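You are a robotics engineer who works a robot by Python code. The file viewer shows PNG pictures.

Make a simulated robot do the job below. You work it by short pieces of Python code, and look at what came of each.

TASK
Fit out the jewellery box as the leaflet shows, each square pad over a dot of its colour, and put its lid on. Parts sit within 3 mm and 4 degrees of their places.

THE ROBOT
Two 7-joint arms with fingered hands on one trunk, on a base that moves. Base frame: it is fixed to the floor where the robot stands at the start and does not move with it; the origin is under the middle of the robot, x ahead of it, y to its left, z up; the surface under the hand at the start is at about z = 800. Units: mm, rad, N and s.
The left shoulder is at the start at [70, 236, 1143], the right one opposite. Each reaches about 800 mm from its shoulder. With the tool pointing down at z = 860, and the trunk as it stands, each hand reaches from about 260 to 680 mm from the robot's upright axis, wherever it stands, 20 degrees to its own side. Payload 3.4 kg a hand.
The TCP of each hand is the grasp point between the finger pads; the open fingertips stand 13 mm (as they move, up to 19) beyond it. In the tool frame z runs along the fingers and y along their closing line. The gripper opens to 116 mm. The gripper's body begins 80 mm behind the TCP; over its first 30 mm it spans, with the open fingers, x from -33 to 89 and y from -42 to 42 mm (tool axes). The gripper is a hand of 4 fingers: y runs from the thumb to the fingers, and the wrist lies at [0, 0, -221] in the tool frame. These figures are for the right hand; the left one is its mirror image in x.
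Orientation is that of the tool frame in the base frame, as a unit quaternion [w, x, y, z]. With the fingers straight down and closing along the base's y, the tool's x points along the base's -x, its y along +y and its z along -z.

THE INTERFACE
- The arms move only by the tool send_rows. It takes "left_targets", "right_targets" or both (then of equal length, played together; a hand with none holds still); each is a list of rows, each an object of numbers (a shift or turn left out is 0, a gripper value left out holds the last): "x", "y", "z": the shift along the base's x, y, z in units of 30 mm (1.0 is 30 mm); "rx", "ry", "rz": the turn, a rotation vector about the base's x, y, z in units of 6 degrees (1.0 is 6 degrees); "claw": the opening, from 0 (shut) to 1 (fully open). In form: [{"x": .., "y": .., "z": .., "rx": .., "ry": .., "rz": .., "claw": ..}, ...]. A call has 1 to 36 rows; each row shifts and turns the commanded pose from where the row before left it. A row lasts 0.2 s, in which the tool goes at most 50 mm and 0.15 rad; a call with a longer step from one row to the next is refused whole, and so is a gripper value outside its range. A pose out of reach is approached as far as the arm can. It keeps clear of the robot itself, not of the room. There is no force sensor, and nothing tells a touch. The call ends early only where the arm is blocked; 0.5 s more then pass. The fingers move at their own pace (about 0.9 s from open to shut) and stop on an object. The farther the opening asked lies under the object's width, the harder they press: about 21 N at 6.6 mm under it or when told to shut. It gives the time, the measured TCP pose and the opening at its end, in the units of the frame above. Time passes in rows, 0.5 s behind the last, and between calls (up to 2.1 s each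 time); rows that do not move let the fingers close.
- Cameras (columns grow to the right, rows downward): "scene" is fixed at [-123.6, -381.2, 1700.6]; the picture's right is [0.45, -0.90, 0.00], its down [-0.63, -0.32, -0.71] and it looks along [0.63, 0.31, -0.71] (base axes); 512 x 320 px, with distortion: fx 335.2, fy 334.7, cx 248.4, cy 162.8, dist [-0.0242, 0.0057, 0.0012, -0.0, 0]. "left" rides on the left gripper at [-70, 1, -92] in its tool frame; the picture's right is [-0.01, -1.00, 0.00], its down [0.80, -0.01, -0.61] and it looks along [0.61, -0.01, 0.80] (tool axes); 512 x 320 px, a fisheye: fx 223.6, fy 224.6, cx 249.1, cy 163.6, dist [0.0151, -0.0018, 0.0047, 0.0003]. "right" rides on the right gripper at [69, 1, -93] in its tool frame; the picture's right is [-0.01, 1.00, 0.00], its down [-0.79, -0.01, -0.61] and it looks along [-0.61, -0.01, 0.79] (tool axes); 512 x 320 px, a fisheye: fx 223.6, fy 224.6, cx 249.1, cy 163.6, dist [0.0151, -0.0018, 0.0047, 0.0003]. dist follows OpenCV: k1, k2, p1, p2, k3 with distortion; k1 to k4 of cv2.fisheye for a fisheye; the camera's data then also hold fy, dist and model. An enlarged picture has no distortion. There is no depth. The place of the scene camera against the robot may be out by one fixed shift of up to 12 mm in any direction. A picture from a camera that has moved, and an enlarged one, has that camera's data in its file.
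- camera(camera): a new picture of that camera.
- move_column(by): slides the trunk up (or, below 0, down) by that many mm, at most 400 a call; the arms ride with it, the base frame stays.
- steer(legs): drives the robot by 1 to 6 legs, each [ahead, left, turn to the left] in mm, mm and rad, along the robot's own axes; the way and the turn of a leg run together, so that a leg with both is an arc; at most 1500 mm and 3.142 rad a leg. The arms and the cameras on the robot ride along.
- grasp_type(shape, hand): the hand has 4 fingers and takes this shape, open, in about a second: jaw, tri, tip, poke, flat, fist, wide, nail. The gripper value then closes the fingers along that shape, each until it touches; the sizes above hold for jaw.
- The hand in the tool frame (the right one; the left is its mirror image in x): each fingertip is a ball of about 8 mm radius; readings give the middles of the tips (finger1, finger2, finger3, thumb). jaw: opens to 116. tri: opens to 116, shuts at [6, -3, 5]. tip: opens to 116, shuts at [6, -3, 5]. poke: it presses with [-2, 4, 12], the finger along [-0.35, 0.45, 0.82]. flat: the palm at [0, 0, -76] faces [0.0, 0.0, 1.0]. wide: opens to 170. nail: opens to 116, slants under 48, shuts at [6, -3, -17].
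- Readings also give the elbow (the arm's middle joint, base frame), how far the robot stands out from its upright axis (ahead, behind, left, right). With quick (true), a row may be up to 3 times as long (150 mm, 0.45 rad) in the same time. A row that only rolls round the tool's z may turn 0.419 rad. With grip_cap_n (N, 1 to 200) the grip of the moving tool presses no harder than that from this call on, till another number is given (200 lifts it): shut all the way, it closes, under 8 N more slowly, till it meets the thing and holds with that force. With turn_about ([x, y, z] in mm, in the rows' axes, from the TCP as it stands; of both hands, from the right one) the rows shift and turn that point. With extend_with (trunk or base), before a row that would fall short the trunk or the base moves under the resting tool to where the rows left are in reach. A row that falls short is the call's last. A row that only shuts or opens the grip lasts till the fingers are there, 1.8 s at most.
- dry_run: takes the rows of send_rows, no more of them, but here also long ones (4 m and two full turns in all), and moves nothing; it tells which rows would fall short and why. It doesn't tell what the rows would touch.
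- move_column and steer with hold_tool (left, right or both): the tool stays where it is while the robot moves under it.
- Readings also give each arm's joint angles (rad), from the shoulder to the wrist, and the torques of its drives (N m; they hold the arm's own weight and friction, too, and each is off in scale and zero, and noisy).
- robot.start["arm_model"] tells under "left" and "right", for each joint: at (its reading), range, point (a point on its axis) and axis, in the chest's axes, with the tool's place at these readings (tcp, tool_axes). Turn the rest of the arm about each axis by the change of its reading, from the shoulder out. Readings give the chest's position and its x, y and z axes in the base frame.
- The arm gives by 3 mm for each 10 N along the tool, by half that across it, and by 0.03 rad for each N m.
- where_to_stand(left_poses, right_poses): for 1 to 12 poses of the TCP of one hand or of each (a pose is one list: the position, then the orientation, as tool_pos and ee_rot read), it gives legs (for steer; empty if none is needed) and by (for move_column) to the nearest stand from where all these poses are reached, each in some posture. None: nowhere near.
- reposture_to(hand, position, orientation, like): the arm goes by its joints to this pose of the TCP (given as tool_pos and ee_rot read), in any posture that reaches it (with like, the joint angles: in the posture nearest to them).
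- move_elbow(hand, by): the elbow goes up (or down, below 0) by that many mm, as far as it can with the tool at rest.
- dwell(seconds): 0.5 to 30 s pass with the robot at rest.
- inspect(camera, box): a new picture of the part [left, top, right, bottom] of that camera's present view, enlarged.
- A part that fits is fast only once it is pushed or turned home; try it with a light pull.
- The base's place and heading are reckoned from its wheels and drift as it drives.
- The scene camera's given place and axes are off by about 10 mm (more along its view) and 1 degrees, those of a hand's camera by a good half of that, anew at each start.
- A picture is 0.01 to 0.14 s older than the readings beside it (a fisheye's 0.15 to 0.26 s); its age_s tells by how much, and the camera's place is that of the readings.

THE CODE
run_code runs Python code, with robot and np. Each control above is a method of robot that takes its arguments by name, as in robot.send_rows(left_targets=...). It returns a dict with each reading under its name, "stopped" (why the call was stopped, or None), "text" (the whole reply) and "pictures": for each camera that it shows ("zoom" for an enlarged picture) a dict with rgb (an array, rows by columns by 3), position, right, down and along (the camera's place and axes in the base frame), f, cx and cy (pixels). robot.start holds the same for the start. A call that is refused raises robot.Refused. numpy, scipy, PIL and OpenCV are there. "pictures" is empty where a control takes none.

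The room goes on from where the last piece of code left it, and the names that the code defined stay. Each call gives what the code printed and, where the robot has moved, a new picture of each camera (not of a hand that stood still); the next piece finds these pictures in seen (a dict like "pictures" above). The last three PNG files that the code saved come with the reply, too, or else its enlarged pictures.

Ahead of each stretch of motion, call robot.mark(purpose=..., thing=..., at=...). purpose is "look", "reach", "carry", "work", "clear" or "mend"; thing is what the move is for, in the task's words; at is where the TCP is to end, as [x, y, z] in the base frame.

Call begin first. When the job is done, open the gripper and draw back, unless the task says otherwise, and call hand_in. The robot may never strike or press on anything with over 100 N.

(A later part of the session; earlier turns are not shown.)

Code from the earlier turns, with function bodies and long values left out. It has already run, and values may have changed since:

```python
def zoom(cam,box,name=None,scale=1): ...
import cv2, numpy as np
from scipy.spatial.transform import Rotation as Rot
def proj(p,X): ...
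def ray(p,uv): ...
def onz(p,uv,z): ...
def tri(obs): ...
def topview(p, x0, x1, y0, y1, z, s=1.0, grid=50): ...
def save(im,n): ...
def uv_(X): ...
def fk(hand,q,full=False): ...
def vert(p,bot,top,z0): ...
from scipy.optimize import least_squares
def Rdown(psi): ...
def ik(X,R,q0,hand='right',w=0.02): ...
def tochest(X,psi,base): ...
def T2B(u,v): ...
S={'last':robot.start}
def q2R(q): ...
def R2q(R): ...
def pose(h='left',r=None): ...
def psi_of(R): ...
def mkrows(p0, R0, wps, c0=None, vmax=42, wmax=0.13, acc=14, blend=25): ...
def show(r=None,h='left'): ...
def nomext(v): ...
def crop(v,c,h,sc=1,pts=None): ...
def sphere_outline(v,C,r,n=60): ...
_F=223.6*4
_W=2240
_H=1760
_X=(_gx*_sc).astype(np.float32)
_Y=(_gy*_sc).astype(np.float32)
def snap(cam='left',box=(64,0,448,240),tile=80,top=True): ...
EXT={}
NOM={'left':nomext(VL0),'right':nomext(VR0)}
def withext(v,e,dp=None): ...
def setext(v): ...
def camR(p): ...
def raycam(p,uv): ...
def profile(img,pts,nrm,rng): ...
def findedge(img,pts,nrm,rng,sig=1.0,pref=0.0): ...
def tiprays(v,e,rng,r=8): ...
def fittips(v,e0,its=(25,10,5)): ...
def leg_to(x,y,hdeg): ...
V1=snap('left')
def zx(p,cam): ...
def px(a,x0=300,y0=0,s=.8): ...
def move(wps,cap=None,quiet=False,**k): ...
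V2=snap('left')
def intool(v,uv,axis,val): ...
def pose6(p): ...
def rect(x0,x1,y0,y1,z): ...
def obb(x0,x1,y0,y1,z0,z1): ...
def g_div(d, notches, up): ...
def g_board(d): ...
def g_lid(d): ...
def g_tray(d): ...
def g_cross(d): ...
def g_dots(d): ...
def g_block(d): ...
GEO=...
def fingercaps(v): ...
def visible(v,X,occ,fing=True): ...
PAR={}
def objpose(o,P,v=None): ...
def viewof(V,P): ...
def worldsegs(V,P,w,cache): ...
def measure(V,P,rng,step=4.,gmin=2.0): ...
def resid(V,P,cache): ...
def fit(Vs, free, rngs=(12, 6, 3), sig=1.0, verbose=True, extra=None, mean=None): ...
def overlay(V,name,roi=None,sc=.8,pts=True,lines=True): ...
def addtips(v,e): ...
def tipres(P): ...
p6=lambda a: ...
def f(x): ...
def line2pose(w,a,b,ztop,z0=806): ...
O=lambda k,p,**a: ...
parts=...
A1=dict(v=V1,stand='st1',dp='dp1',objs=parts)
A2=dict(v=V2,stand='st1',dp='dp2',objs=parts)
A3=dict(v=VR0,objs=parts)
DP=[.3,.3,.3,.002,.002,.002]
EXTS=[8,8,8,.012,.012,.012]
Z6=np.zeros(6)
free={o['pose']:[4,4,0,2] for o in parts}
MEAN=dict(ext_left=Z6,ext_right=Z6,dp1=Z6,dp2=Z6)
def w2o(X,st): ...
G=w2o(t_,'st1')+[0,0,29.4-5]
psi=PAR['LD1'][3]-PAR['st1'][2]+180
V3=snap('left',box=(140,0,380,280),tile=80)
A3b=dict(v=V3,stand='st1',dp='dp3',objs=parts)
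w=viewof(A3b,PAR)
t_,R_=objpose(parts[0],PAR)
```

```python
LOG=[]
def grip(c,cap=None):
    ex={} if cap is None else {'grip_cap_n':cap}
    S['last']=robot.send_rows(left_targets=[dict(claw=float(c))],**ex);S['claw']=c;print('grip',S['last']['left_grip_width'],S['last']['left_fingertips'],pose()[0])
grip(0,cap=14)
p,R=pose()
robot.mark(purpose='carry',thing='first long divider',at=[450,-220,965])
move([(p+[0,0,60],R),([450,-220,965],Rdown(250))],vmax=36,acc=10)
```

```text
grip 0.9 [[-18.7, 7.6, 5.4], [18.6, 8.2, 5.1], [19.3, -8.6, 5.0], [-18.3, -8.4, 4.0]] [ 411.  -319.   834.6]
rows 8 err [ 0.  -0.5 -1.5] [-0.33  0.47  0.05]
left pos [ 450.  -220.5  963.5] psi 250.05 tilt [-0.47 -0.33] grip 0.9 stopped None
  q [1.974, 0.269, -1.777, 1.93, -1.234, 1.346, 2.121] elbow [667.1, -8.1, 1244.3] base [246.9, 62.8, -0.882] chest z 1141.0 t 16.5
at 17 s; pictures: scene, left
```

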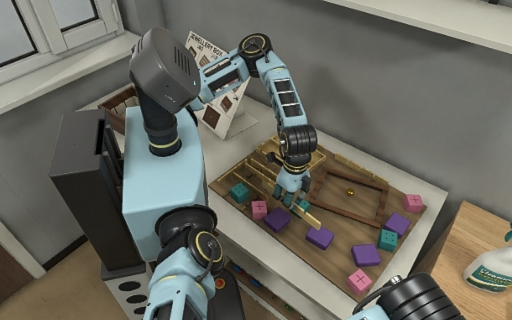

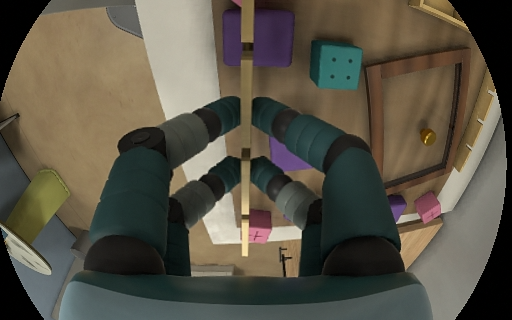

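```python
def snap(cam='left',box=(100,0,420,240),tile=80,top=True):
    nx=int(np.ceil((box[2]-box[0])/tile));ny=int(np.ceil((box[3]-box[1])/tile))
    xs=np.linspace(box[0],box[2],nx+1);ys=np.linspace(box[1],box[3],ny+1)
    boxes=[[max(xs[i]-3,0),max(ys[j]-3,0),min(xs[i+1]+3,512),min(ys[j+1]+3,320)] for i in range(nx) for j in range(ny)]
    boxes+=[[0,0,512,320],[60,0,440,280]]
    if top: boxes+=[[a,0,a+130,12] for a in (95,185,275)]+[[150,0,350,12],[210,0,290,8]]
    T=sorted([zoom(cam,b) for b in boxes],key=lambda p:p['f'])
    out=np.zeros((_H,_W,3),np.float32);have=np.zeros((_H,_W),bool)
    for p in T:
        h,w=p['rgb'].shape[:2];u=_X*p['f']+p['cx'];v=_Y*p['f']+p['cy']
        m=(u>1)&(u<w-2)&(v>1)&(v<h-2)
        if not m.any(): continue
        ii=np.where(m.any(1))[0];jj=np.where(m.any(0))[0];sl=(slice(ii[0],ii[-1]+1),slice(jj[0],jj[-1]+1))
        im=cv2.remap(p['rgb'].astype(np.float32),u[sl].astype(np.float32),v[sl].astype(np.float32),cv2.INTER_CUBIC);mm=m[sl];ov=mm&have[sl]
        if ov.sum()>2000:
            for c in range(3):
                a=np.percentile(im[...,c][ov][::7],[10,25,50,75,90]);b=np.percentile(out[sl][...,c][ov][::7],[10,25,50,75,90])
                im[...,c]*=(a@b)/(a@a+1e-6)
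        out[sl][mm]=im[mm];have|=m
    out*=205/np.percentile(out[250:1100:4,700:1540:4].max(2),97);out=np.clip(out,1,255).astype(np.uint8);out[~have]=0
    r=S['last'];tp,tR=pose(cam,r)
    v=dict(rgb=out,position=p['position'],right=p['right'],down=p['down'],along=p['along'],f=_F,cx=_W/2,cy=_H/2,model='fisheye',dist=np.zeros(4),tp=tp,tR=tR,tips=np.array(r[cam+'_fingertips']),cam=cam,base=r['robot x, y, heading'],grip=r[cam+'_grip_width'],q=r[cam+'_joint angles'])
    v['nom']=nomext(v);setext(v);return v
def look(v,name,roi=(300,0,1950,1300),sc=.8): save(cv2.resize(v['rgb'][roi[1]:roi[3],roi[0]:roi[2]],None,fx=sc,fy=sc,interpolation=cv2.INTER_AREA if sc<1 else cv2.INTER_CUBIC),name)
V4=snap(box=(100,0,420,280))
look(V4,'a.png',(800,0,1500,1400),.8)
zoom('left',[220,20,275,75],'b.png',1.5);zoom('scene',[275,170,335,235],'c.png',2)
print([ (v['nom'][0].round(2),np.degrees(Rot.from_matrix(v['nom'][1]@NOM['left'][1].T).as_rotvec())) for v in (V1,V2,V3,V4)])
```

```text
[(array([-69.96,  -0.63, -93.64]), array([0.16, 0.26, 0.02])), (array([-72.05,   2.26, -90.29]), array([ 0.12,  0.04, -0.05])), (array([-70.45,   0.38, -92.46]), array([ 0.06,  0.2 , -0.02])), (array([-72.06,   1.54, -93.29]), array([0.11, 0.08, 0.05]))]
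at 17 s; pictures: a.png, b.png, c.png
```

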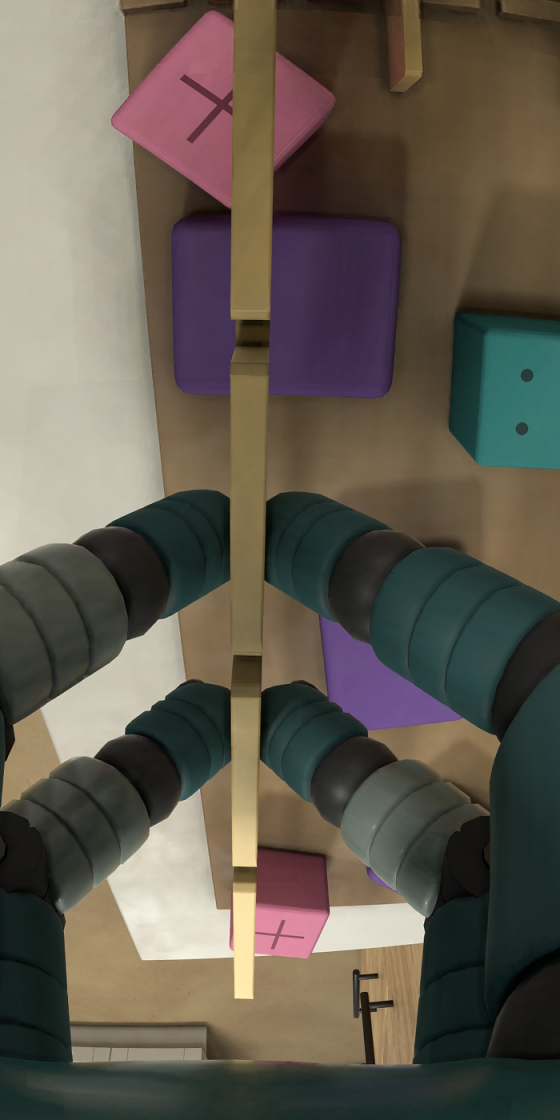

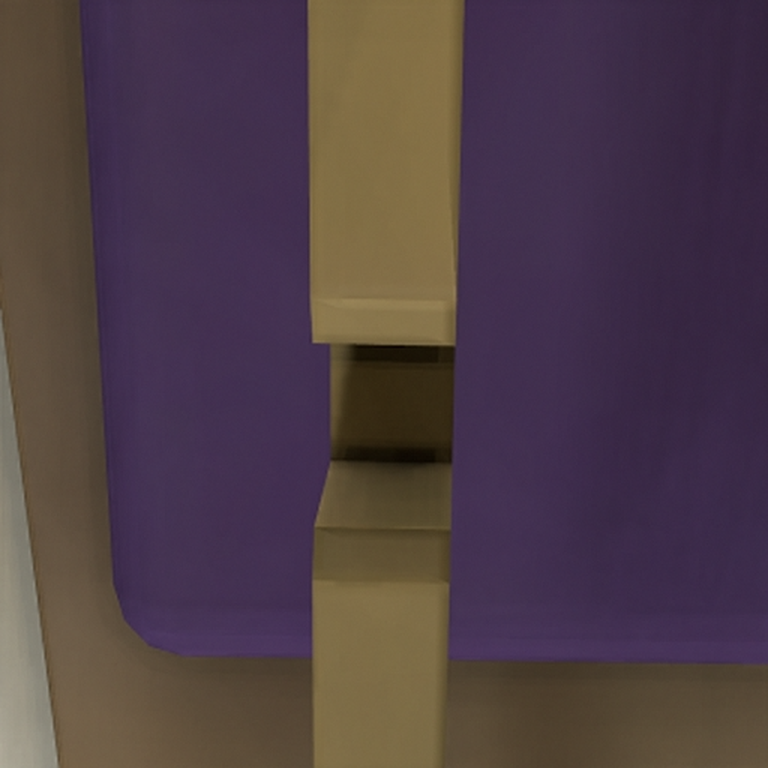

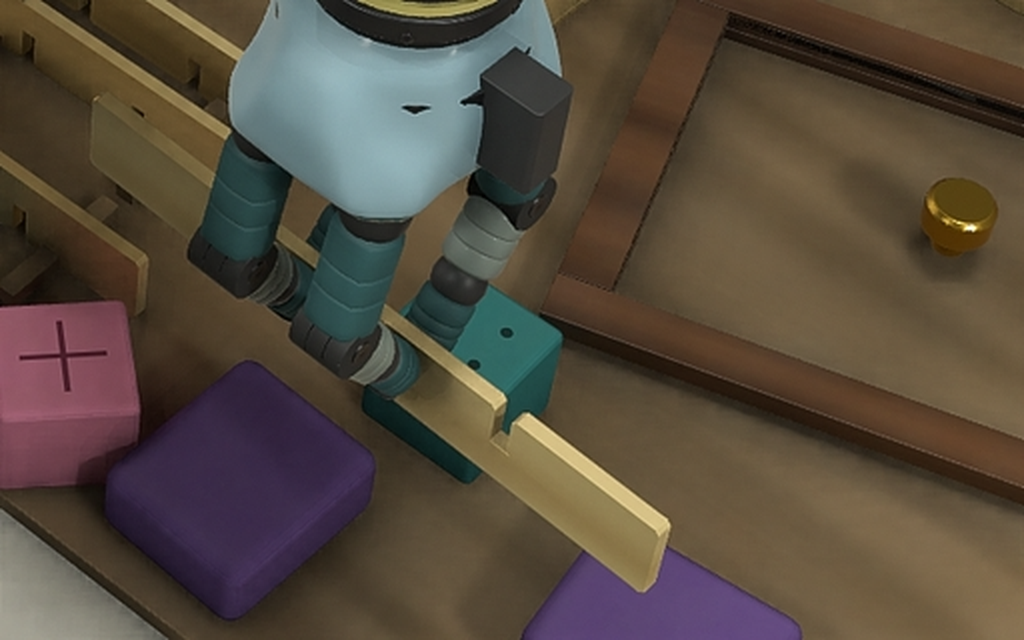

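```python
r=robot.camera(camera='left');print(r.keys());print(r['text'])
pc=r['pictures']['left'];print({a:b for a,b in pc.items() if a!='rgb'})
print(V4['position'],zoom('left',[200,100,300,200])['position'])
print({k:(v['position'],v['right']) for k,v in S['last']['pictures'].items()},{k:v['position'] for k,v in seen.items()})
print(S['last']['text'])
r=robot.dry_run(left_targets=[dict(x=0.0)]);print(r.keys(),r['text'])
```

```text
dict_keys(['stopped', 'text', 'taken', 'pictures'])
taken
{'position': array([ 473.9, -151.7, 1056.2]), 'right': array([ 0.94, -0.33, -0.01]), 'down': array([-0.26, -0.75,  0.61]), 'along': array([-0.21, -0.58, -0.79]), 'f': 223.6, 'cx': 249.1, 'cy': 163.6, 'fy': 224.6, 'dist': array([ 0.02, -0.  ,  0.  ,  0.  ]), 'model': 'fisheye', 'age_s': 0.17}
[ 473.5  -159.47 1061.4 ] [ 473.9 -151.7 1056.2]
{} {'scene': array([-123.7, -381.2, 1700.6]), 'right': array([   2.6, -471.4, 1224.8]), 'left': array([ 473.9, -151.7, 1056.2])}
clock: 16.5
left_tool_pos: [450.0, -220.5, 963.5]
left_ee_rot: [-0.005, -0.574, 0.819, 0.0]
left_grip_width: 0.9
left_shape: jaw
left_fingertips: [[-18.7, 7.6, 5.4], [18.6, 8.2, 5.1], [18.5, -7.2, 5.0], [-18.3, -8.4, 4.0]]
left_joint angles: [1.974, 0.269, -1.777, 1.93, -1.234, 1.346, 2.121]
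left_joint torques: [9.71, 1.15, 6.09, -2.1, 0.03, 0.07, -0.03]
left_elbow: [667.1, -8.1, 1244.3]
right_tool_pos: [72.2, -468.8, 1131.2]
right_ee_rot: [0.001, -0.038, 0.999, 0.001]
right_grip_width: 115.8
right_shape: jaw
right_fingertips: [[19.2, 65.6, 5.5], [-19.3, 66.1, 4.4], [-18.2, -65.9, 5.0], [19.5, -66.4, 5.1]]
right_joint angles: [0.761, 2.012, -0.318, 1.876, -1.094, 1.913, 0.763]
right_joint torques: [4.23, 9.02, 7.97, -1.97, 0.05, -0.01, 0.01]
right_elbow: [-119.8, -256.7, 1238.2]
left joints allow a turn about the tool's z of: [5.061, -1.745]
trunk travel left (down, up): [-650.0, 290.0]
robot x, y, heading: [246.9, 62.8, -0.882]
stands out: [407.0, 263.0, 337.0, 555.0]
chest position: [245.3, 59.9, 1141.0]
chest axes: [[0.633, -0.7742, -0.0018], [0.7742, 0.633, 0.0015], [0.0, -0.0023, 1.0]]
dict_keys(['stopped', 'text', 'every row is in reach', 'left fingertips at the last pose, as now bent (base frame)', 'pictures']) every row is in reach
left fingertips at the last pose, as now bent (base frame): [[448.0, -199.0, 959.0], [435.0, -234.0, 959.0], [449.0, -239.0, 959.0], [463.0, -204.0, 960.0]]
at 17 s; pictures: scene, 191_zoom.png
```

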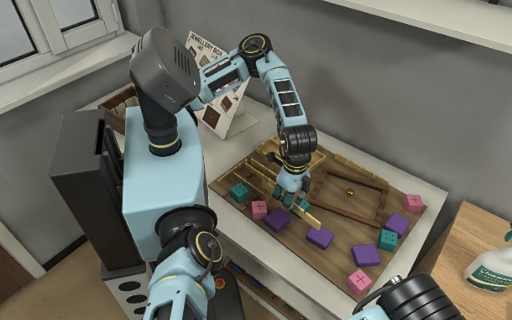

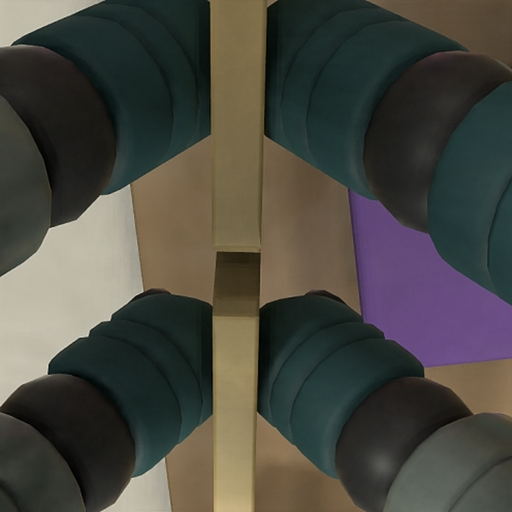

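```python
def g_div(d,notches,up):
    L,t,h,p,w,dep,ch=d;a=L/2;b=t/2;N=[n*p for n in notches];sg=[];oc=[]
    zt,zo=(h,0) if up else (0,h);s=-1 if up else 1;zn=zt+s*dep
    xs=[-a]+[x for n in N for x in (n-w/2,n+w/2)]+[a]
    for i in range(0,len(xs),2):
        x0,x1=xs[i],xs[i+1]
        for y in (-b,b): sg.append([(x0+2,y,zt),(x1-2,y,zt)])
        oc.append(obb(x0,x1,-b,b,zt+s*ch,zn));oc.append(obb(x0+ch,x1-ch,-b,b,zt,zn))
        if up:
            for x,k in ((x0,1),(x1,-1)): sg.append([(x+k*ch,-b,zt),(x+k*ch,b,zt)]);sg.append([(x,-b,zt-ch),(x,b,zt-ch)])
    if not up:
        for k in (-1,1): sg.append([(k*(a-ch),-b,h),(k*(a-ch),b,h)]);sg.append([(k*a,-b,h-ch),(k*a,b,h-ch)])
    oc.append(obb(-a,a,-b,b,zn,zo-s*ch));oc.append(obb(-a+ch,a-ch,-b,b,zn,zo))
    for y in (-b,b):
        sg.append([(-a+3,y,zo),(a-3,y,zo)])
        for x in (-a,a): sg.append([(x,y,3),(x,y,h-3)])
        for n in N:
            for x in (n-w/2,n+w/2): sg.append([(x,y,zt+s*3),(x,y,zn)])
            sg.append([(n-w/2,y,zn),(n+w/2,y,zn)])
    return np.array(sg,float),oc
def visible(v,X,occ,fing=True):
    o=v['position'];D=X-o;ok=np.ones(len(X),bool)
    for t,R,c,hf in occ:
        oo=R.T@(o-t)-c;dd=D@R;dd=np.where(np.abs(dd)<1e-9,1e-9,dd);h=np.maximum(hf-0.06,0.01)
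        t1=(-h-oo)/dd;t2=(h-oo)/dd;a=np.minimum(t1,t2).max(1);b=np.maximum(t1,t2).min(1);ok&=~((a<b)&(a<1)&(b>0))
    if fing and 'tips' in v:
        L=np.linalg.norm(D,axis=1);u=D/L[:,None]
        for A,B,r in fingercaps(v):
            for s in np.linspace(0,1,11):
                c=v['tp']+v['tR']@(A+s*(B-A))-o;al=u@c;rr=14 if r>12 else 8.7+s*4;ok&=~((al<L)&(c@c-al**2<rr*rr))
    if 'tips' in v:
        c=D@camR(v);ok&=np.arctan2(c[:,1],c[:,2])<0.47
    return ok
for k in ('LD','SD','TD'): PAR[k][6]=1.5
PAR['LD'][[0,3]]=[209.3,52];PAR['SD'][0]=157.3
PAR['h1']=np.array([1.2,-.3,-24.4,0,0,0]);held=dict(kind='LD',pose='h1');held['in']='tool'
PAR['dp4']=np.zeros(6);A4=dict(v=V4,stand='st1',dp='dp4',objs=parts[1:]+[held])
DP=[.8,.8,.8,.003,.003,.003];MEAN.update(dp3=Z6,dp4=Z6,st1=np.zeros(3))
fit([A4],dict(dp4=DP,h1=[2,1,2,1,2,1]),rngs=(12,6,3),mean=MEAN)
free.update(dp1=DP,dp2=DP,dp3=DP,dp4=DP,h1=[2,1,2,1,2,1])
fit([A1,A2,A3,A3b,A4],free,rngs=(4,3,2.5),extra=tipres,mean=MEAN)
overlay(A4,'a.png',roi=(900,0,1400,1300),sc=1.0,lines=False)
```

```text
view n 622 med|r| 0.36 inl 0.93
  dp4 [-0.67 -1.36  0.72 -0.21 -0.09  0.05] +- [0.08 0.1  0.12 0.03 0.03 0.02]
  h1 [  0.72   0.36 -25.01  -0.17   0.99   0.36] +- [0.09 0.05 0.13 0.02 0.11 0.1 ]
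 view n 1326 med|r| 0.26 inl 0.96
 view n 400 med|r| 0.16 inl 0.99
 view n 1376 med|r| 0.23 inl 0.95
 view n 196 med|r| 0.28 inl 0.97
 view n 619 med|r| 0.27 inl 0.96
  LD1 [ 414.51 -316.49  806.     73.4 ] +- [0.55 0.42 0.   0.17]
  SD1 [556.48 -44.6  806.    73.42] +- [0.66 0.54 0.   0.18]
  SD2 [615.8  -62.4  806.    73.32] +- [0.67 0.65 0.   0.18]
  SD3 [645.42 -71.26 806.    73.25] +- [0.69 0.71 0.   0.18]
  TD1 [597.85  43.94 806.   -16.61] +- [0.88 0.72 0.   0.21]
  TD2 [ 885.21 -136.8   806.     69.64] +- [0.96 1.32 0.   0.21]
  tray1 [ 772.38 -108.14  806.     69.78] +- [0.79 1.02 0.   0.17]
  lid1 [ 677.15 -357.2   806.     91.  ] +- [0.78 0.81 0.   0.17]
  pA [511.74 -28.67 806.    64.97] +- [0.67 0.5  0.   0.49]
  pB [ 478.73 -115.8   806.     30.91] +- [0.5  0.38 0.   0.41]
  pC [ 545.33 -228.37  806.    -16.61] +- [0.48 0.44 0.   0.26]
  pD [ 548.89 -503.09  806.      7.16] +- [1.01 0.74 0.   0.57]
  pE [ 381.6  -457.42  806.    -29.91] +- [0.87 0.65 0.   0.38]
  LD [209.59   4.94  29.4   51.9    5.84  15.51   1.42] +- [0.41 0.02 0.26 0.11 0.06 0.31 0.04]
  SD [157.09   5.01  28.58  51.91   5.07  14.38   0.06] +- [0.3  0.07 0.19 0.2  0.19 0.28 0.09]
  TD [145.96   5.11  18.33   0.     5.39   9.33   0.46] +- [0.33 0.16 0.23 0.   0.3  0.36 0.18]
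  tray [208.73 157.2   22.41   4.77   5.14  17.43] +- [0.41 0.33 0.21 0.09 0.18 0.28]
  lid [232.73 180.35  18.79  13.85] +- [0.44 0.35 0.09 0.25]
  pink [44.   40.41 14.    2.01] +- [0.   0.27 0.   0.07]
  teal [44.   40.37  8.73  2.  ] +- [0.   0.21 0.03 0.03]
  brd [0.   0.   4.35 0.  ] +- [0.   0.   0.71 0.  ]
  ext_left [ 5.9  -1.87 -6.57  0.13 -0.05 -0.05] +- [0.31 0.32 0.37 0.09 0.09 0.15]
  ext_right [ 7.94  0.06  3.94 -0.35  0.06  0.19] +- [0.39 0.38 0.38 0.04 0.04 0.17]
  st1 [2.07 4.61 0.24] +- [1.13 0.63 0.22]
  dp1 [ 0.55 -0.13  0.15  0.01  0.12 -0.01] +- [0.6  0.64 0.42 0.09 0.1  0.08]
  dp2 [-0.6   1.18 -0.2   0.32  0.23  0.02] +- [0.45 0.46 0.38 0.09 0.09 0.08]
  dp3 [ 0.8  -0.65 -0.49 -0.04 -0.12  0.01] +- [0.46 0.46 0.47 0.1  0.09 0.09]
  dp4 [-0.74 -0.38  0.93 -0.07  0.    0.03] +- [0.43 0.44 0.37 0.09 0.09 0.08]
  h1 [  0.55   0.39 -24.7   -0.39   1.11   0.47] +- [0.32 0.19 0.53 0.15 0.14 0.14]
at 17 s; pictures: a.png
```

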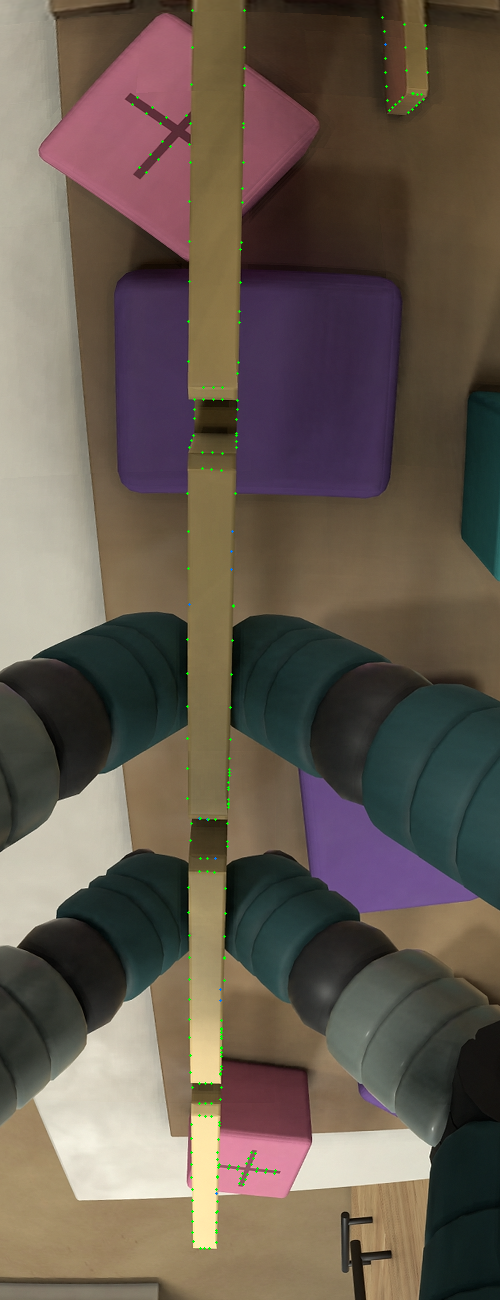

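```python
EXT['left']=PAR['ext_left'].copy();EXT['right']=PAR['ext_right'].copy()
def steer(x,y,h):
    leg=leg_to(x,y,h);S['last']=robot.steer(legs=[leg]);print('leg',np.round(leg,2));show()
robot.mark(purpose='carry',thing='first long divider',at=[693,525,985])
steer(234,22,-25.5)
p,R=pose()
wps=[([655,60,985],Rdown(272)),([690,300,990],Rdown(265)),([693,525,985],Rdown(261))]
rows=mkrows(p,R,wps,blend=80);print(len(rows),robot.dry_run(left_targets=rows)['text'])
```

```text
leg [ 15.16 -40.39   0.44]
left pos [ 535.7 -146.8  965.8] psi 275.43 tilt [-0.15 -0.33] grip 0.9 stopped None
  q [1.974, 0.269, -1.777, 1.929, -1.232, 1.347, 2.121] elbow [642.5, 138.1, 1240.7] base [230.3, 22.6, -0.44] chest z 1141.3 t 18.3
19 every row is in reach
left fingertips at the last pose, as now bent (base frame): [[689.0, 545.0, 979.0], [683.0, 507.0, 979.0], [698.0, 505.0, 979.0], [705.0, 542.0, 980.0]]
at 18 s; pictures: scene, right, left
```

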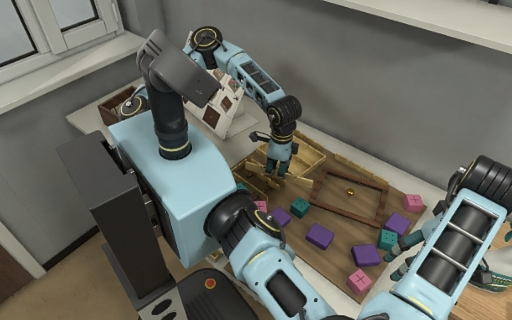

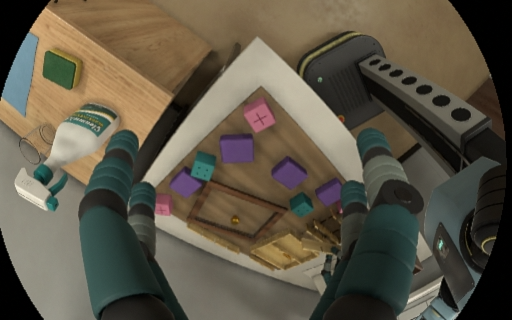

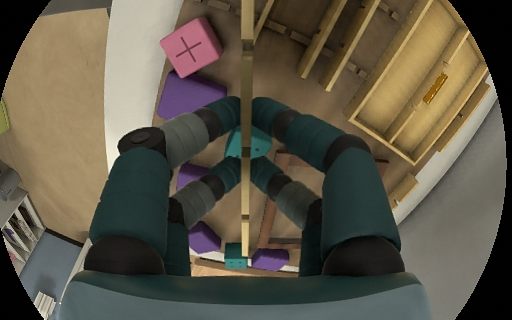

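```python
V5=snap(box=(100,0,500,280))
PAR['dp5']=np.zeros(6);PAR['st2']=PAR['st1'].copy();A5=dict(v=V5,stand='st2',dp='dp5',objs=parts[1:]+[held]);MEAN.update(dp5=Z6)
fit([A5],dict(st2=[6,6,1]),rngs=(30,20,10,5))
fit([A5],dict(st2=[6,6,1],dp5=DP,h1=[2,1,2,1,2,1]),rngs=(5,3),mean=MEAN)
overlay(A5,'a.png',roi=(700,0,2100,1300),sc=.7,lines=False)
move(wps,blend=80)
V6=snap(box=(100,0,420,280));look(V6,'b.png')
```

```text
view n 1030 med|r| 1.22 inl 0.60
  st2 [ 1.97  0.97 -0.11] +- [0.05 0.04 0.01]
 view n 1008 med|r| 0.31 inl 0.90
  st2 [ 2.97  1.03 -0.15] +- [0.9  0.8  0.17]
  dp5 [ 0.02  0.   -0.7  -0.03  0.29 -0.  ] +- [0.79 0.79 0.08 0.02 0.02 0.17]
  h1 [  0.57   0.4  -24.69  -0.4    1.12   0.49] +- [0.09 0.05 0.13 0.02 0.11 0.1 ]
rows 19 err [ 1.8  0.4 -1.6] [0.03 0.32 0.24]
left pos [694.8 525.4 983.4] psi 261.24 tilt [-0.32  0.02] grip 1.4 stopped None
  q [1.513, 2.112, -1.354, 1.602, -1.538, 1.74, -0.215] elbow [396.3, 477.0, 1153.4] base [230.3, 22.6, -0.44] chest z 1141.8 t 23.2
at 23 s; pictures: scene, left, a.png, b.png
```

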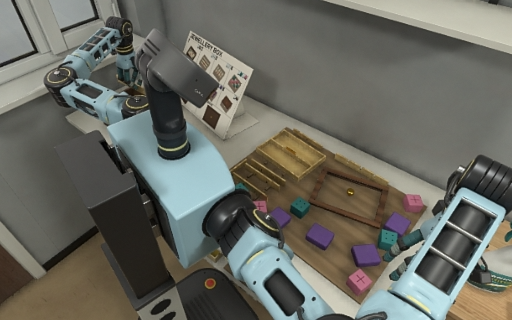

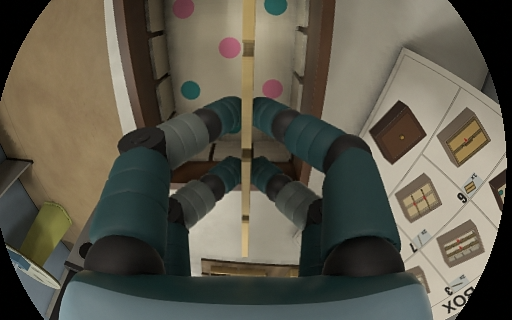

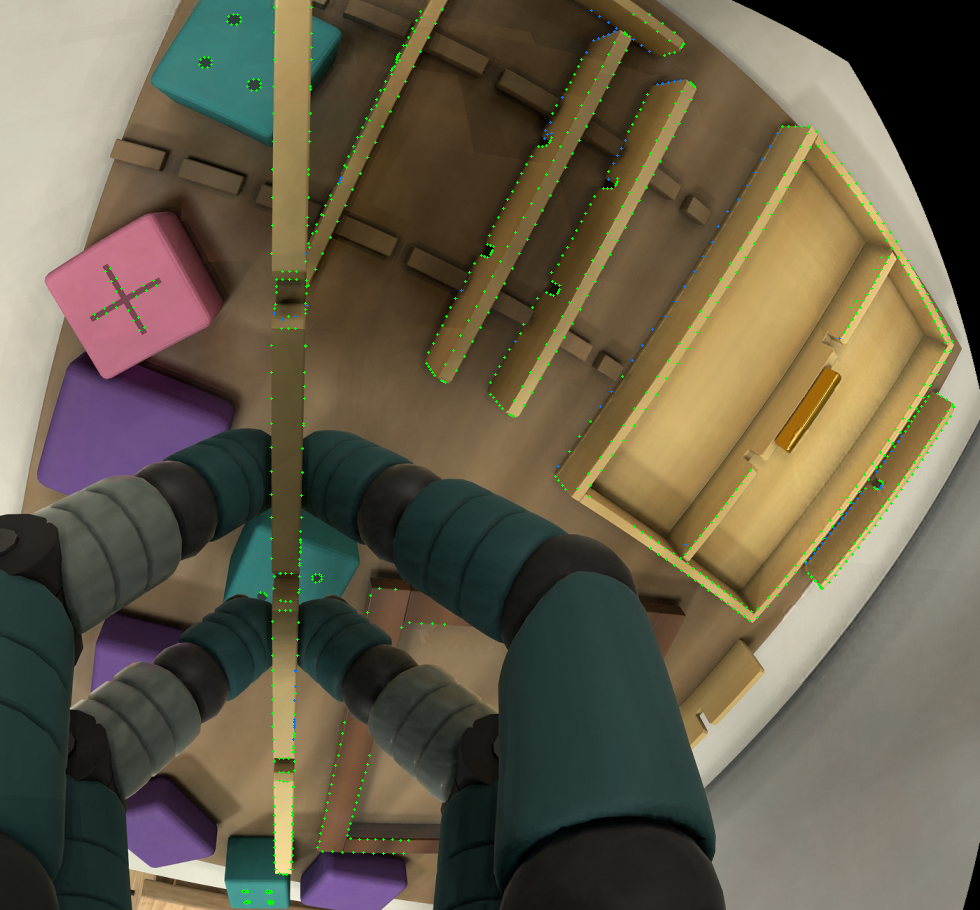

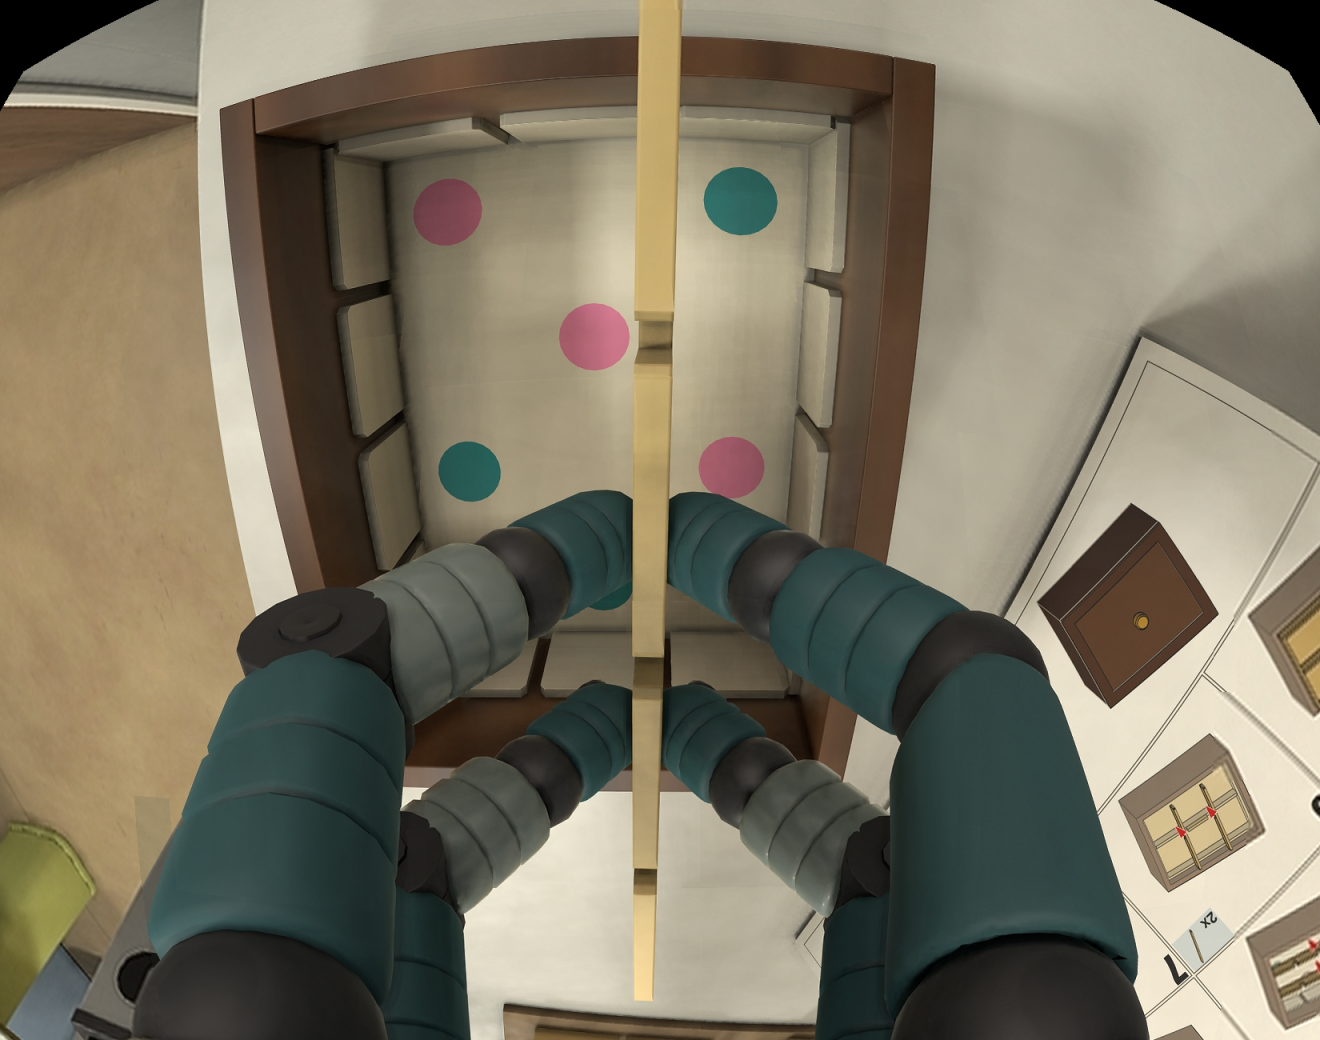

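```python
DOTS=[(1.5,1,'pink'),(1.5,-1,'teal'),(.5,0,'pink'),(-.5,1,'teal'),(-.5,-1,'pink'),(-1.5,0,'teal')]
q=px([(448,212),(740,201),(594,337),(469,471),(731,467)])
def f(x):
    t,R=pose6(x);X=np.array([[a*52,b*52,0] for a,b,_ in DOTS[:5]])@R.T+t;return (proj(V6,X)-q).ravel()
s=least_squares(f,[671,533,812,81]);print(s.x,s.fun);bx=s.x
t,R=pose6(bx)
for z in (75,80,85,90): print(z,((onz(V6,px([(220,109),(935,65),(254,133),(891,95),(620,791),(620,768)]),t[2]+z)-t)@R)[:,:2].round(1).tolist())
for z in (40,45,50): print(z,((onz(V6,px([(325,150),(850,124),(834,128),(338,310),(348,310),(841,292),(828,292),(473,118),(500,116),(473,127)]),t[2]+z)-t)@R)[:,:2].round(1).tolist())
print(((onz(V6,px([(388,160),(808,143),(389,281),(390,293),(551,632),(541,638),(413,212),(482,212)]),t[2])-t)@R)[:,:2].round(1).tolist())
look(V6,'a.png',(650,80,1050,480),2.5);look(V6,'b.png',(1100,50,1500,450),2.5)
```

```text
[673.26 530.3  811.07  81.73] [-0.58 -0.02  0.19  0.3   0.2  -0.36  0.44 -0.07 -0.28  0.13]
75 [[119.6, 97.2], [119.8, -94.3], [108.6, 86.3], [108.4, -82.5], [-127.5, -9.4], [-115.6, -9.8]]
80 [[118.2, 94.1], [118.4, -92.5], [107.5, 83.5], [107.2, -81.0], [-122.6, -9.8], [-111.0, -10.2]]
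85 [[116.7, 91.0], [116.9, -90.7], [106.3, 80.7], [106.1, -79.5], [-117.7, -10.2], [-106.5, -10.5]]
90 [[115.3, 87.9], [115.5, -88.9], [105.1, 77.9], [104.9, -78.0], [-112.9, -10.5], [-101.9, -10.9]]
40 [[104.1, 80.4], [104.5, -80.5], [102.5, -75.6], [48.3, 80.8], [47.8, 77.1], [48.7, -80.3], [48.3, -76.1], [106.1, 31.6], [105.7, 23.3], [103.0, 31.7]]
45 [[103.2, 78.2], [103.6, -79.2], [101.6, -74.5], [48.6, 78.5], [48.1, 74.9], [49.0, -79.1], [48.6, -75.0], [105.1, 30.4], [104.7, 22.3], [102.1, 30.5]]
50 [[102.3, 75.9], [102.7, -78.0], [100.8, -73.3], [48.9, 76.2], [48.4, 72.8], [49.3, -77.9], [48.9, -73.9], [104.2, 29.2], [103.8, 21.3], [101.3, 29.3]]
[[102.0, 73.6], [102.3, -75.4], [54.2, 76.6], [49.4, 76.6], [-102.7, 24.1], [-105.8, 28.9], [79.8, 65.1], [76.5, 39.2]]
at 23 s; pictures: a.png, b.png
```

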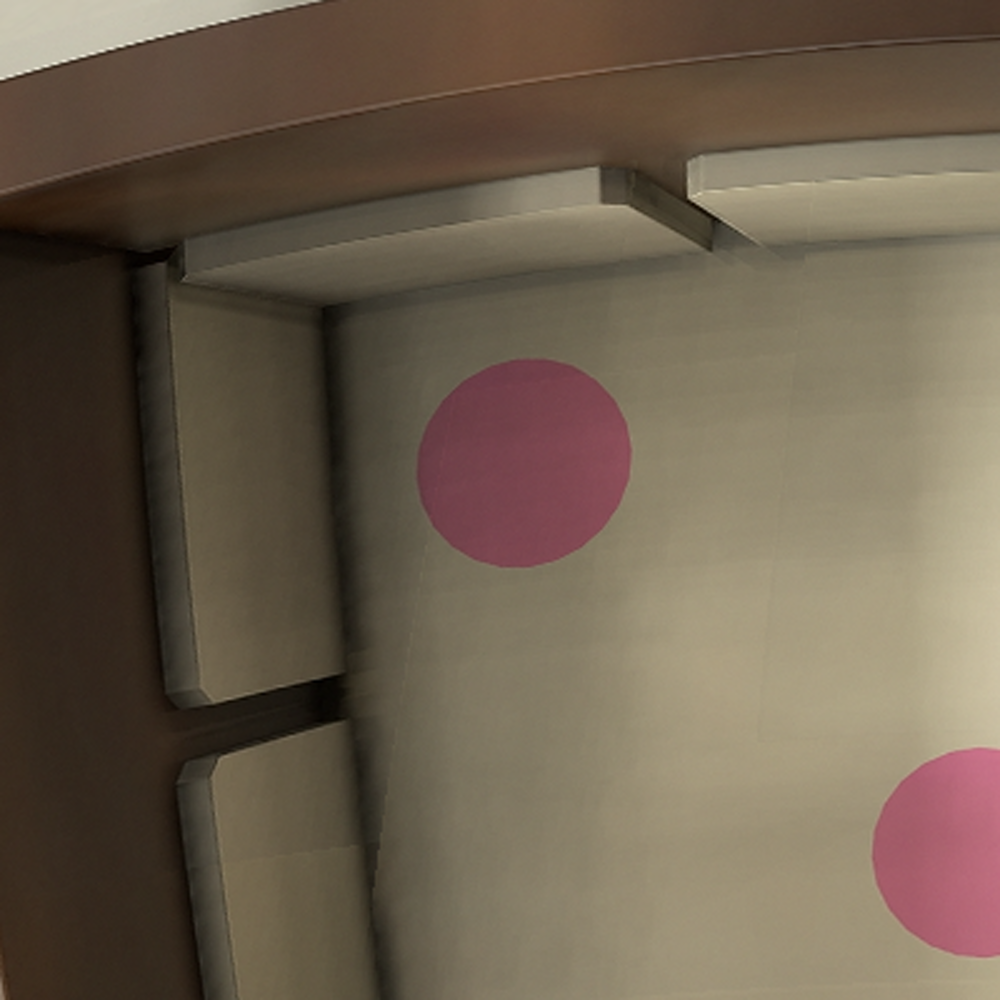

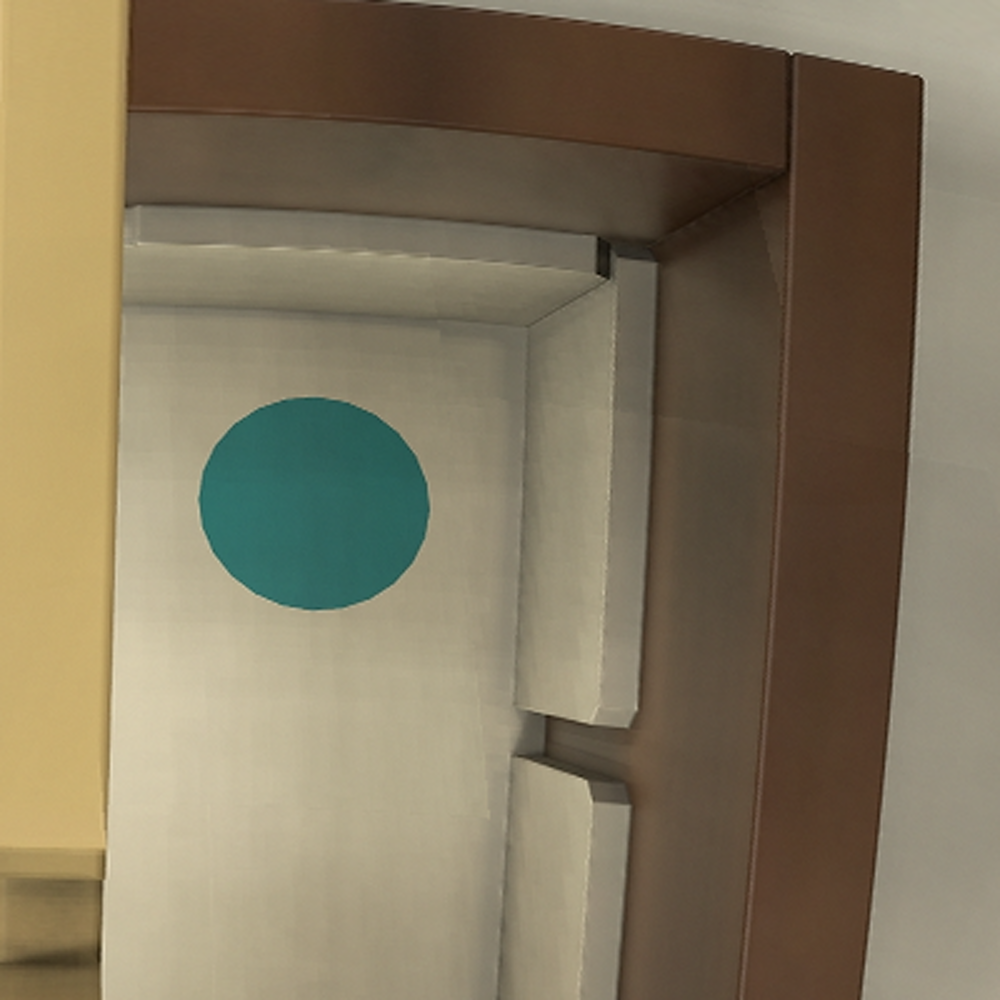

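```python
def circle(c,r,n=16):
    t=np.linspace(0,2*np.pi,n,endpoint=False);P=np.c_[c[0]+r*np.cos(t),c[1]+r*np.sin(t),np.full(n,c[2])];E=np.c_[-np.sin(t),np.cos(t),0*t]*.3
    return np.stack([P-E,P+E],1).tolist()
def g_box(d):
    a,b,w,H,tl,hl,ws,p,ch,rd,zb=d;sg=rect(-a,a,-b,b,H)+rect(-a-w,a+w,-b-w,b+w,H)+rect(-a-w,a+w,-b-w,b+w,-zb);oc=[]
    sg+=[[(x*(a+w),y*(b+w),-zb+3),(x*(a+w),y*(b+w),H-3)] for x in (-1,1) for y in (-1,1)]
    for k in (-1,1): oc+=[obb(k*a,k*(a+w),-b-w,b+w,-zb,H),obb(-a-w,a+w,k*b,k*(b+w),-zb,H)]
    oc.append(obb(-a,a,-b,b,-zb,0))
    for ax,(ln,wd,N) in enumerate(((a,b,(-p,0,p)),(b,a,(-p/2,p/2)))):
        xs=[-ln+tl]+[x for n in N for x in (n-ws/2,n+ws/2)]+[ln-tl]
        T=(lambda x,y,z:(x,y,z)) if ax==0 else (lambda x,y,z:(y,x,z))
        def B(x0,x1,y0,y1,z0,z1): return obb(x0,x1,y0,y1,z0,z1) if ax==0 else obb(y0,y1,x0,x1,z0,z1)
        for k in (-1,1):
            yo,yi=k*wd,k*(wd-tl)
            for i in range(0,len(xs),2):
                x0,x1=xs[i],xs[i+1];oc+=[B(x0,x1,yo,yi,0,hl-ch),B(x0+ch,x1-ch,yo,yi,0,hl)]
                sg+=[[T(x0+3,yo,hl),T(x1-3,yo,hl)],[T(x0+3,yi,hl),T(x1-3,yi,hl)]]
                for x,ok in ((x0,i>0),(x1,i<len(xs)-2)):
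                    if ok: sg+=[[T(x,yi,2),T(x,yi,hl-ch-1)],[T(x,yi,hl-ch),T(x,yo,hl-ch)]]
    for i,j,_ in DOTS: sg+=circle((i*p,j*p,0.1),rd)
    return np.array(sg,float),oc
GEO['box']=g_box
PAR['box']=np.array([106,80,10.5,85,4.3,41.5,5.8,52,2,13,6.]);PAR['box1']=np.r_[bx,0,0]
PAR['dp6']=np.zeros(6);MEAN['dp6']=Z6
BOX=O('box','box1')
A6=dict(v=V6,objs=[BOX,held])
fit([A6],dict(box1=[2,2,2,1,.4,.4],box=[1,1,1,2,1,2,.6,0,.5,.5,0],h1=[1,1,1,1,2,1]),rngs=(6,4,3,2.5))
overlay(A6,'a.png',roi=(550,0,1500,1020),sc=1.15,lines=False)
```

```text
view n 662 med|r| 0.17 inl 0.98
  box1 [673.28 530.43 812.02  81.77  -0.05   0.12] +- [0.04 0.04 0.19 0.02 0.06 0.06]
  box [105.38  79.39  10.63  86.58   3.86  43.91   5.82  52.     2.6   12.9    6.  ] +- [0.09 0.09 0.09 0.28 0.05 0.24 0.06 0.   0.27 0.04 0.  ]
  h1 [  0.76   0.64 -24.31  -0.58   1.02   0.36] +- [0.09 0.08 0.13 0.02 0.18 0.1 ]
at 23 s; pictures: a.png
```

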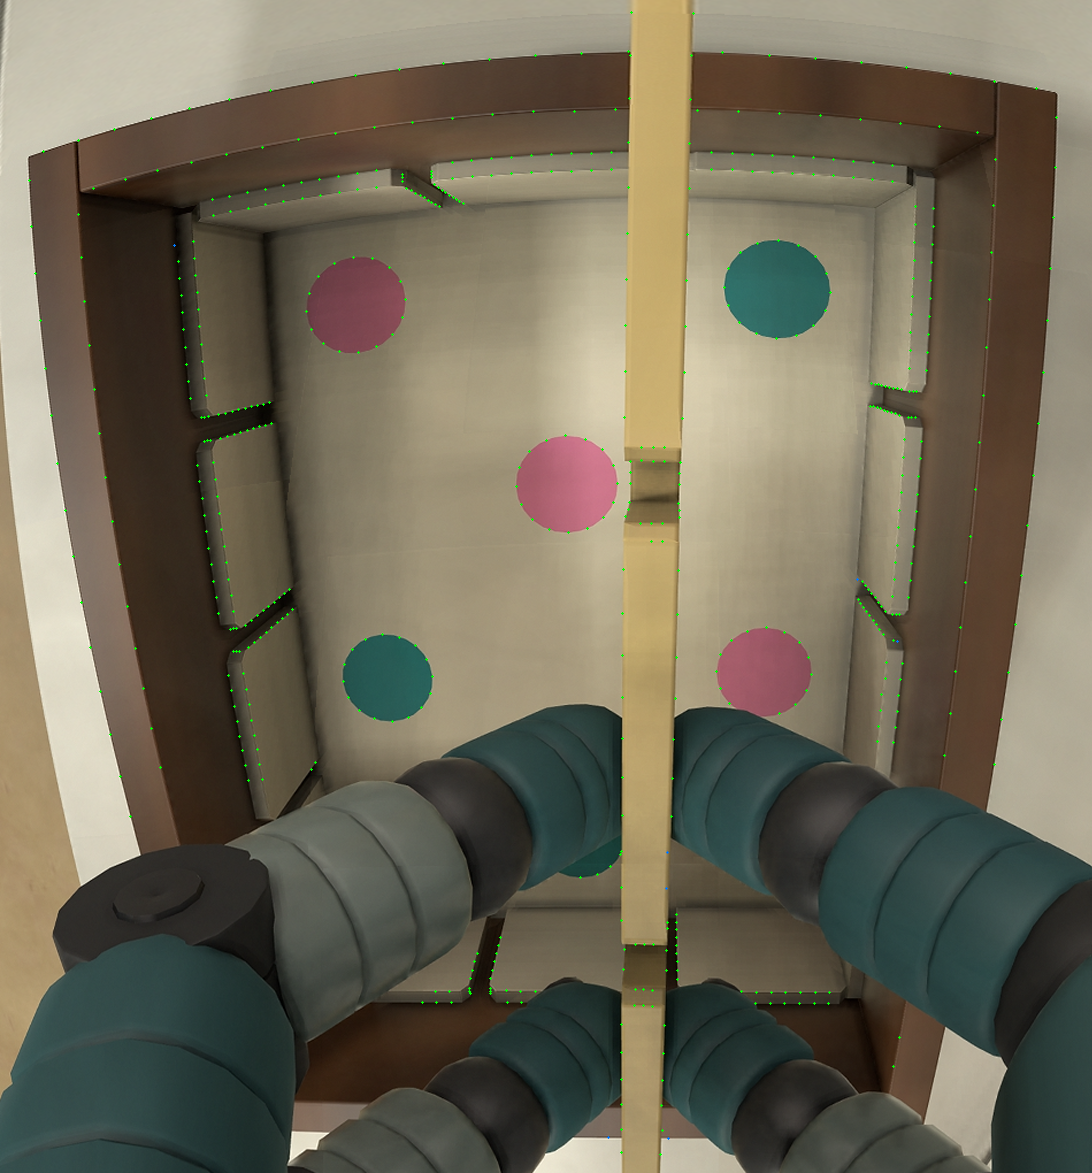

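```python
FLIP=np.diag([1,-1,-1.])
def toolfor(hk,bk,loc):
    tb,Rb=pose6(PAR[bk]);tl,Rl=pose6(loc);t=tb+Rb@tl;R=Rb@Rl;th,Rh=pose6(PAR[hk])
    F=R@Rh.T;return t-F@th,F@FLIP
def relpose(v,hk,bk,yaw0=0):
    tb,Rb=pose6(PAR[bk]);th,Rh=pose6(PAR[hk]);F=v['tR']@FLIP;t=Rb.T@(v['tp']+F@th-tb);e=Rot.from_matrix(Rb.T@F@Rh).as_euler('ZYX',degrees=True)
    return np.r_[t,(e[0]-yaw0+180)%360-180,e[2],e[1]]
def refit(held_o,others=(),bk='box1',box=(100,0,420,280),rngs=(12,6,3,2.5),hs=[1,1,1,1,2,1],bs=[2,2,2,1,.4,.4],more={}):
    v=snap(box=box);A=dict(v=v,objs=[O('box',bk)]+list(others)+([held_o] if held_o else []))
    fr={bk:bs};fr.update(more)
    if held_o: fr[held_o['pose']]=hs
    fit([A],fr,rngs=rngs);return A
print(relpose(V6,'h1','box1',180))
p,R=toolfor('h1','box1',[0,-26,91,180]);print(p,psi_of(R))
robot.mark(purpose='carry',thing='first long divider',at=toolfor('h1','box1',[0,-26,0,180])[0].tolist())
move([(p,R)],vmax=25,acc=10)
A7=refit(held);print('rel',relpose(A7['v'],'h1','box1',180))
overlay(A7,'a.png',roi=(350,0,1650,1300),sc=.7,lines=False)
```

```text
[ -2.98 -22.65 147.03  -1.11   0.64   0.45]
[698.86 527.89 927.36] 262.35003844379025
rows 4 err [-0.16 -0.69  0.24] [ 0.07 -0.03 -0.21]
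left pos [698.7 527.2 927.6] psi 262.14 tilt [-0.99 -0.26] grip 1.4 stopped None
  q [1.522, 2.103, -1.529, 1.587, -1.543, 1.587, -0.211] elbow [403.5, 477.4, 1146.9] base [230.3, 22.6, -0.44] chest z 1141.8 t 24.4
 view n 605 med|r| 0.23 inl 0.95
  box1 [673.31 530.23 812.6   81.7   -0.19  -0.02] +- [0.03 0.02 0.04 0.01 0.05 0.03]
  h1 [  0.76   0.66 -24.27  -0.57   1.05   0.34] +- [0.09 0.08 0.13 0.02 0.18 0.1 ]
rel [ -0.23 -26.13  90.65  -0.14  -0.08  -0.08]
at 24 s; pictures: scene, left, a.png
```

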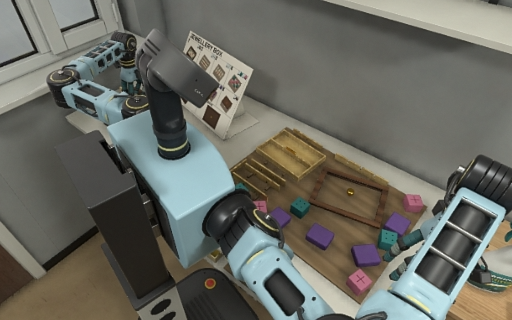

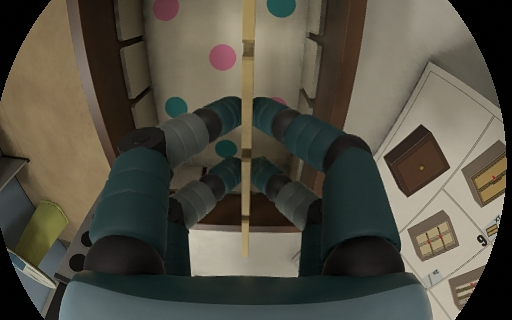

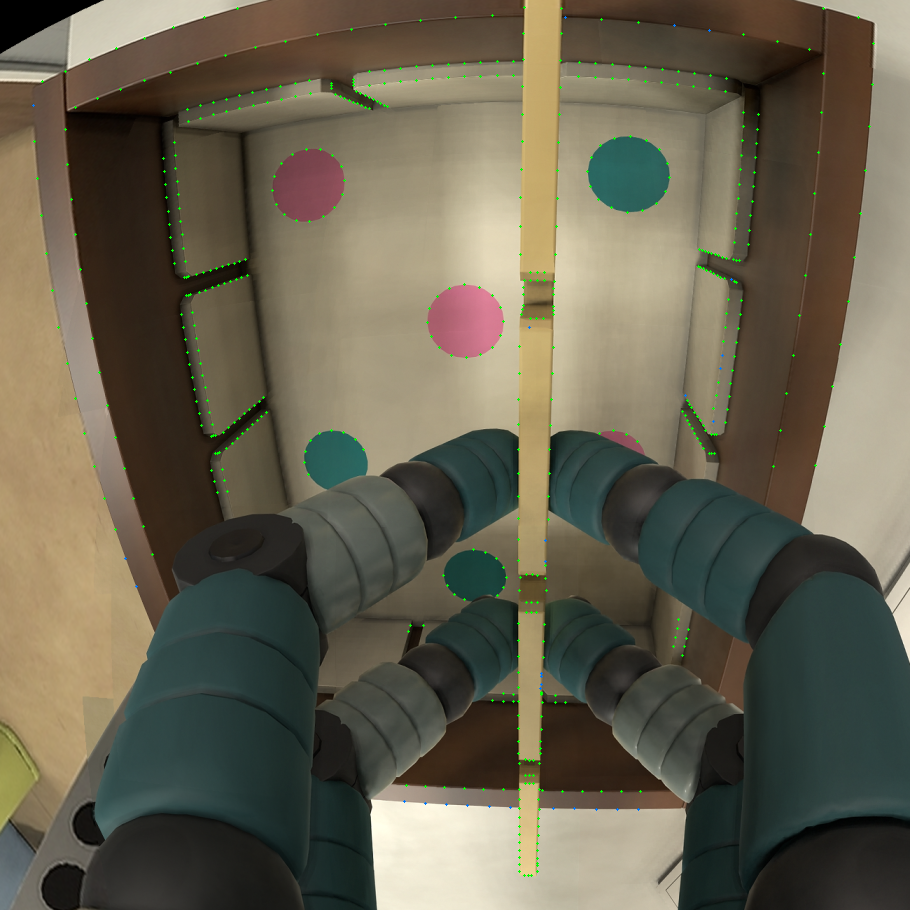

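```python
move([toolfor('h1','box1',[0,-26,47,180])],vmax=10,acc=5)
A8=refit(held);print('rel',relpose(A8['v'],'h1','box1',180))
overlay(A8,'a.png',roi=(350,0,1650,1400),sc=.7,lines=False)
```

```text
rows 6 err [0.39 1.59 1.95] [-0.24 -0.06 -0.14]
left pos [699.1 529.  885.9] psi 262.14 tilt [-0.84 -0.43] grip 1.5 stopped None
  q [1.541, 2.098, -1.662, 1.581, -1.553, 1.47, -0.211] elbow [402.3, 475.6, 1142.7] base [230.3, 22.6, -0.44] chest z 1141.8 t 26.2
 view n 559 med|r| 0.22 inl 0.90
  box1 [674.11 531.81 813.11  81.68  -0.27   0.06] +- [0.02 0.02 0.03 0.01 0.05 0.03]
  h1 [  0.81   0.62 -24.27  -0.6    0.99  -0.28] +- [0.09 0.08 0.12 0.02 0.17 0.1 ]
rel [ -0.25 -25.67  48.4   -0.14  -0.06  -0.77]
at 26 s; pictures: scene, left, a.png
```

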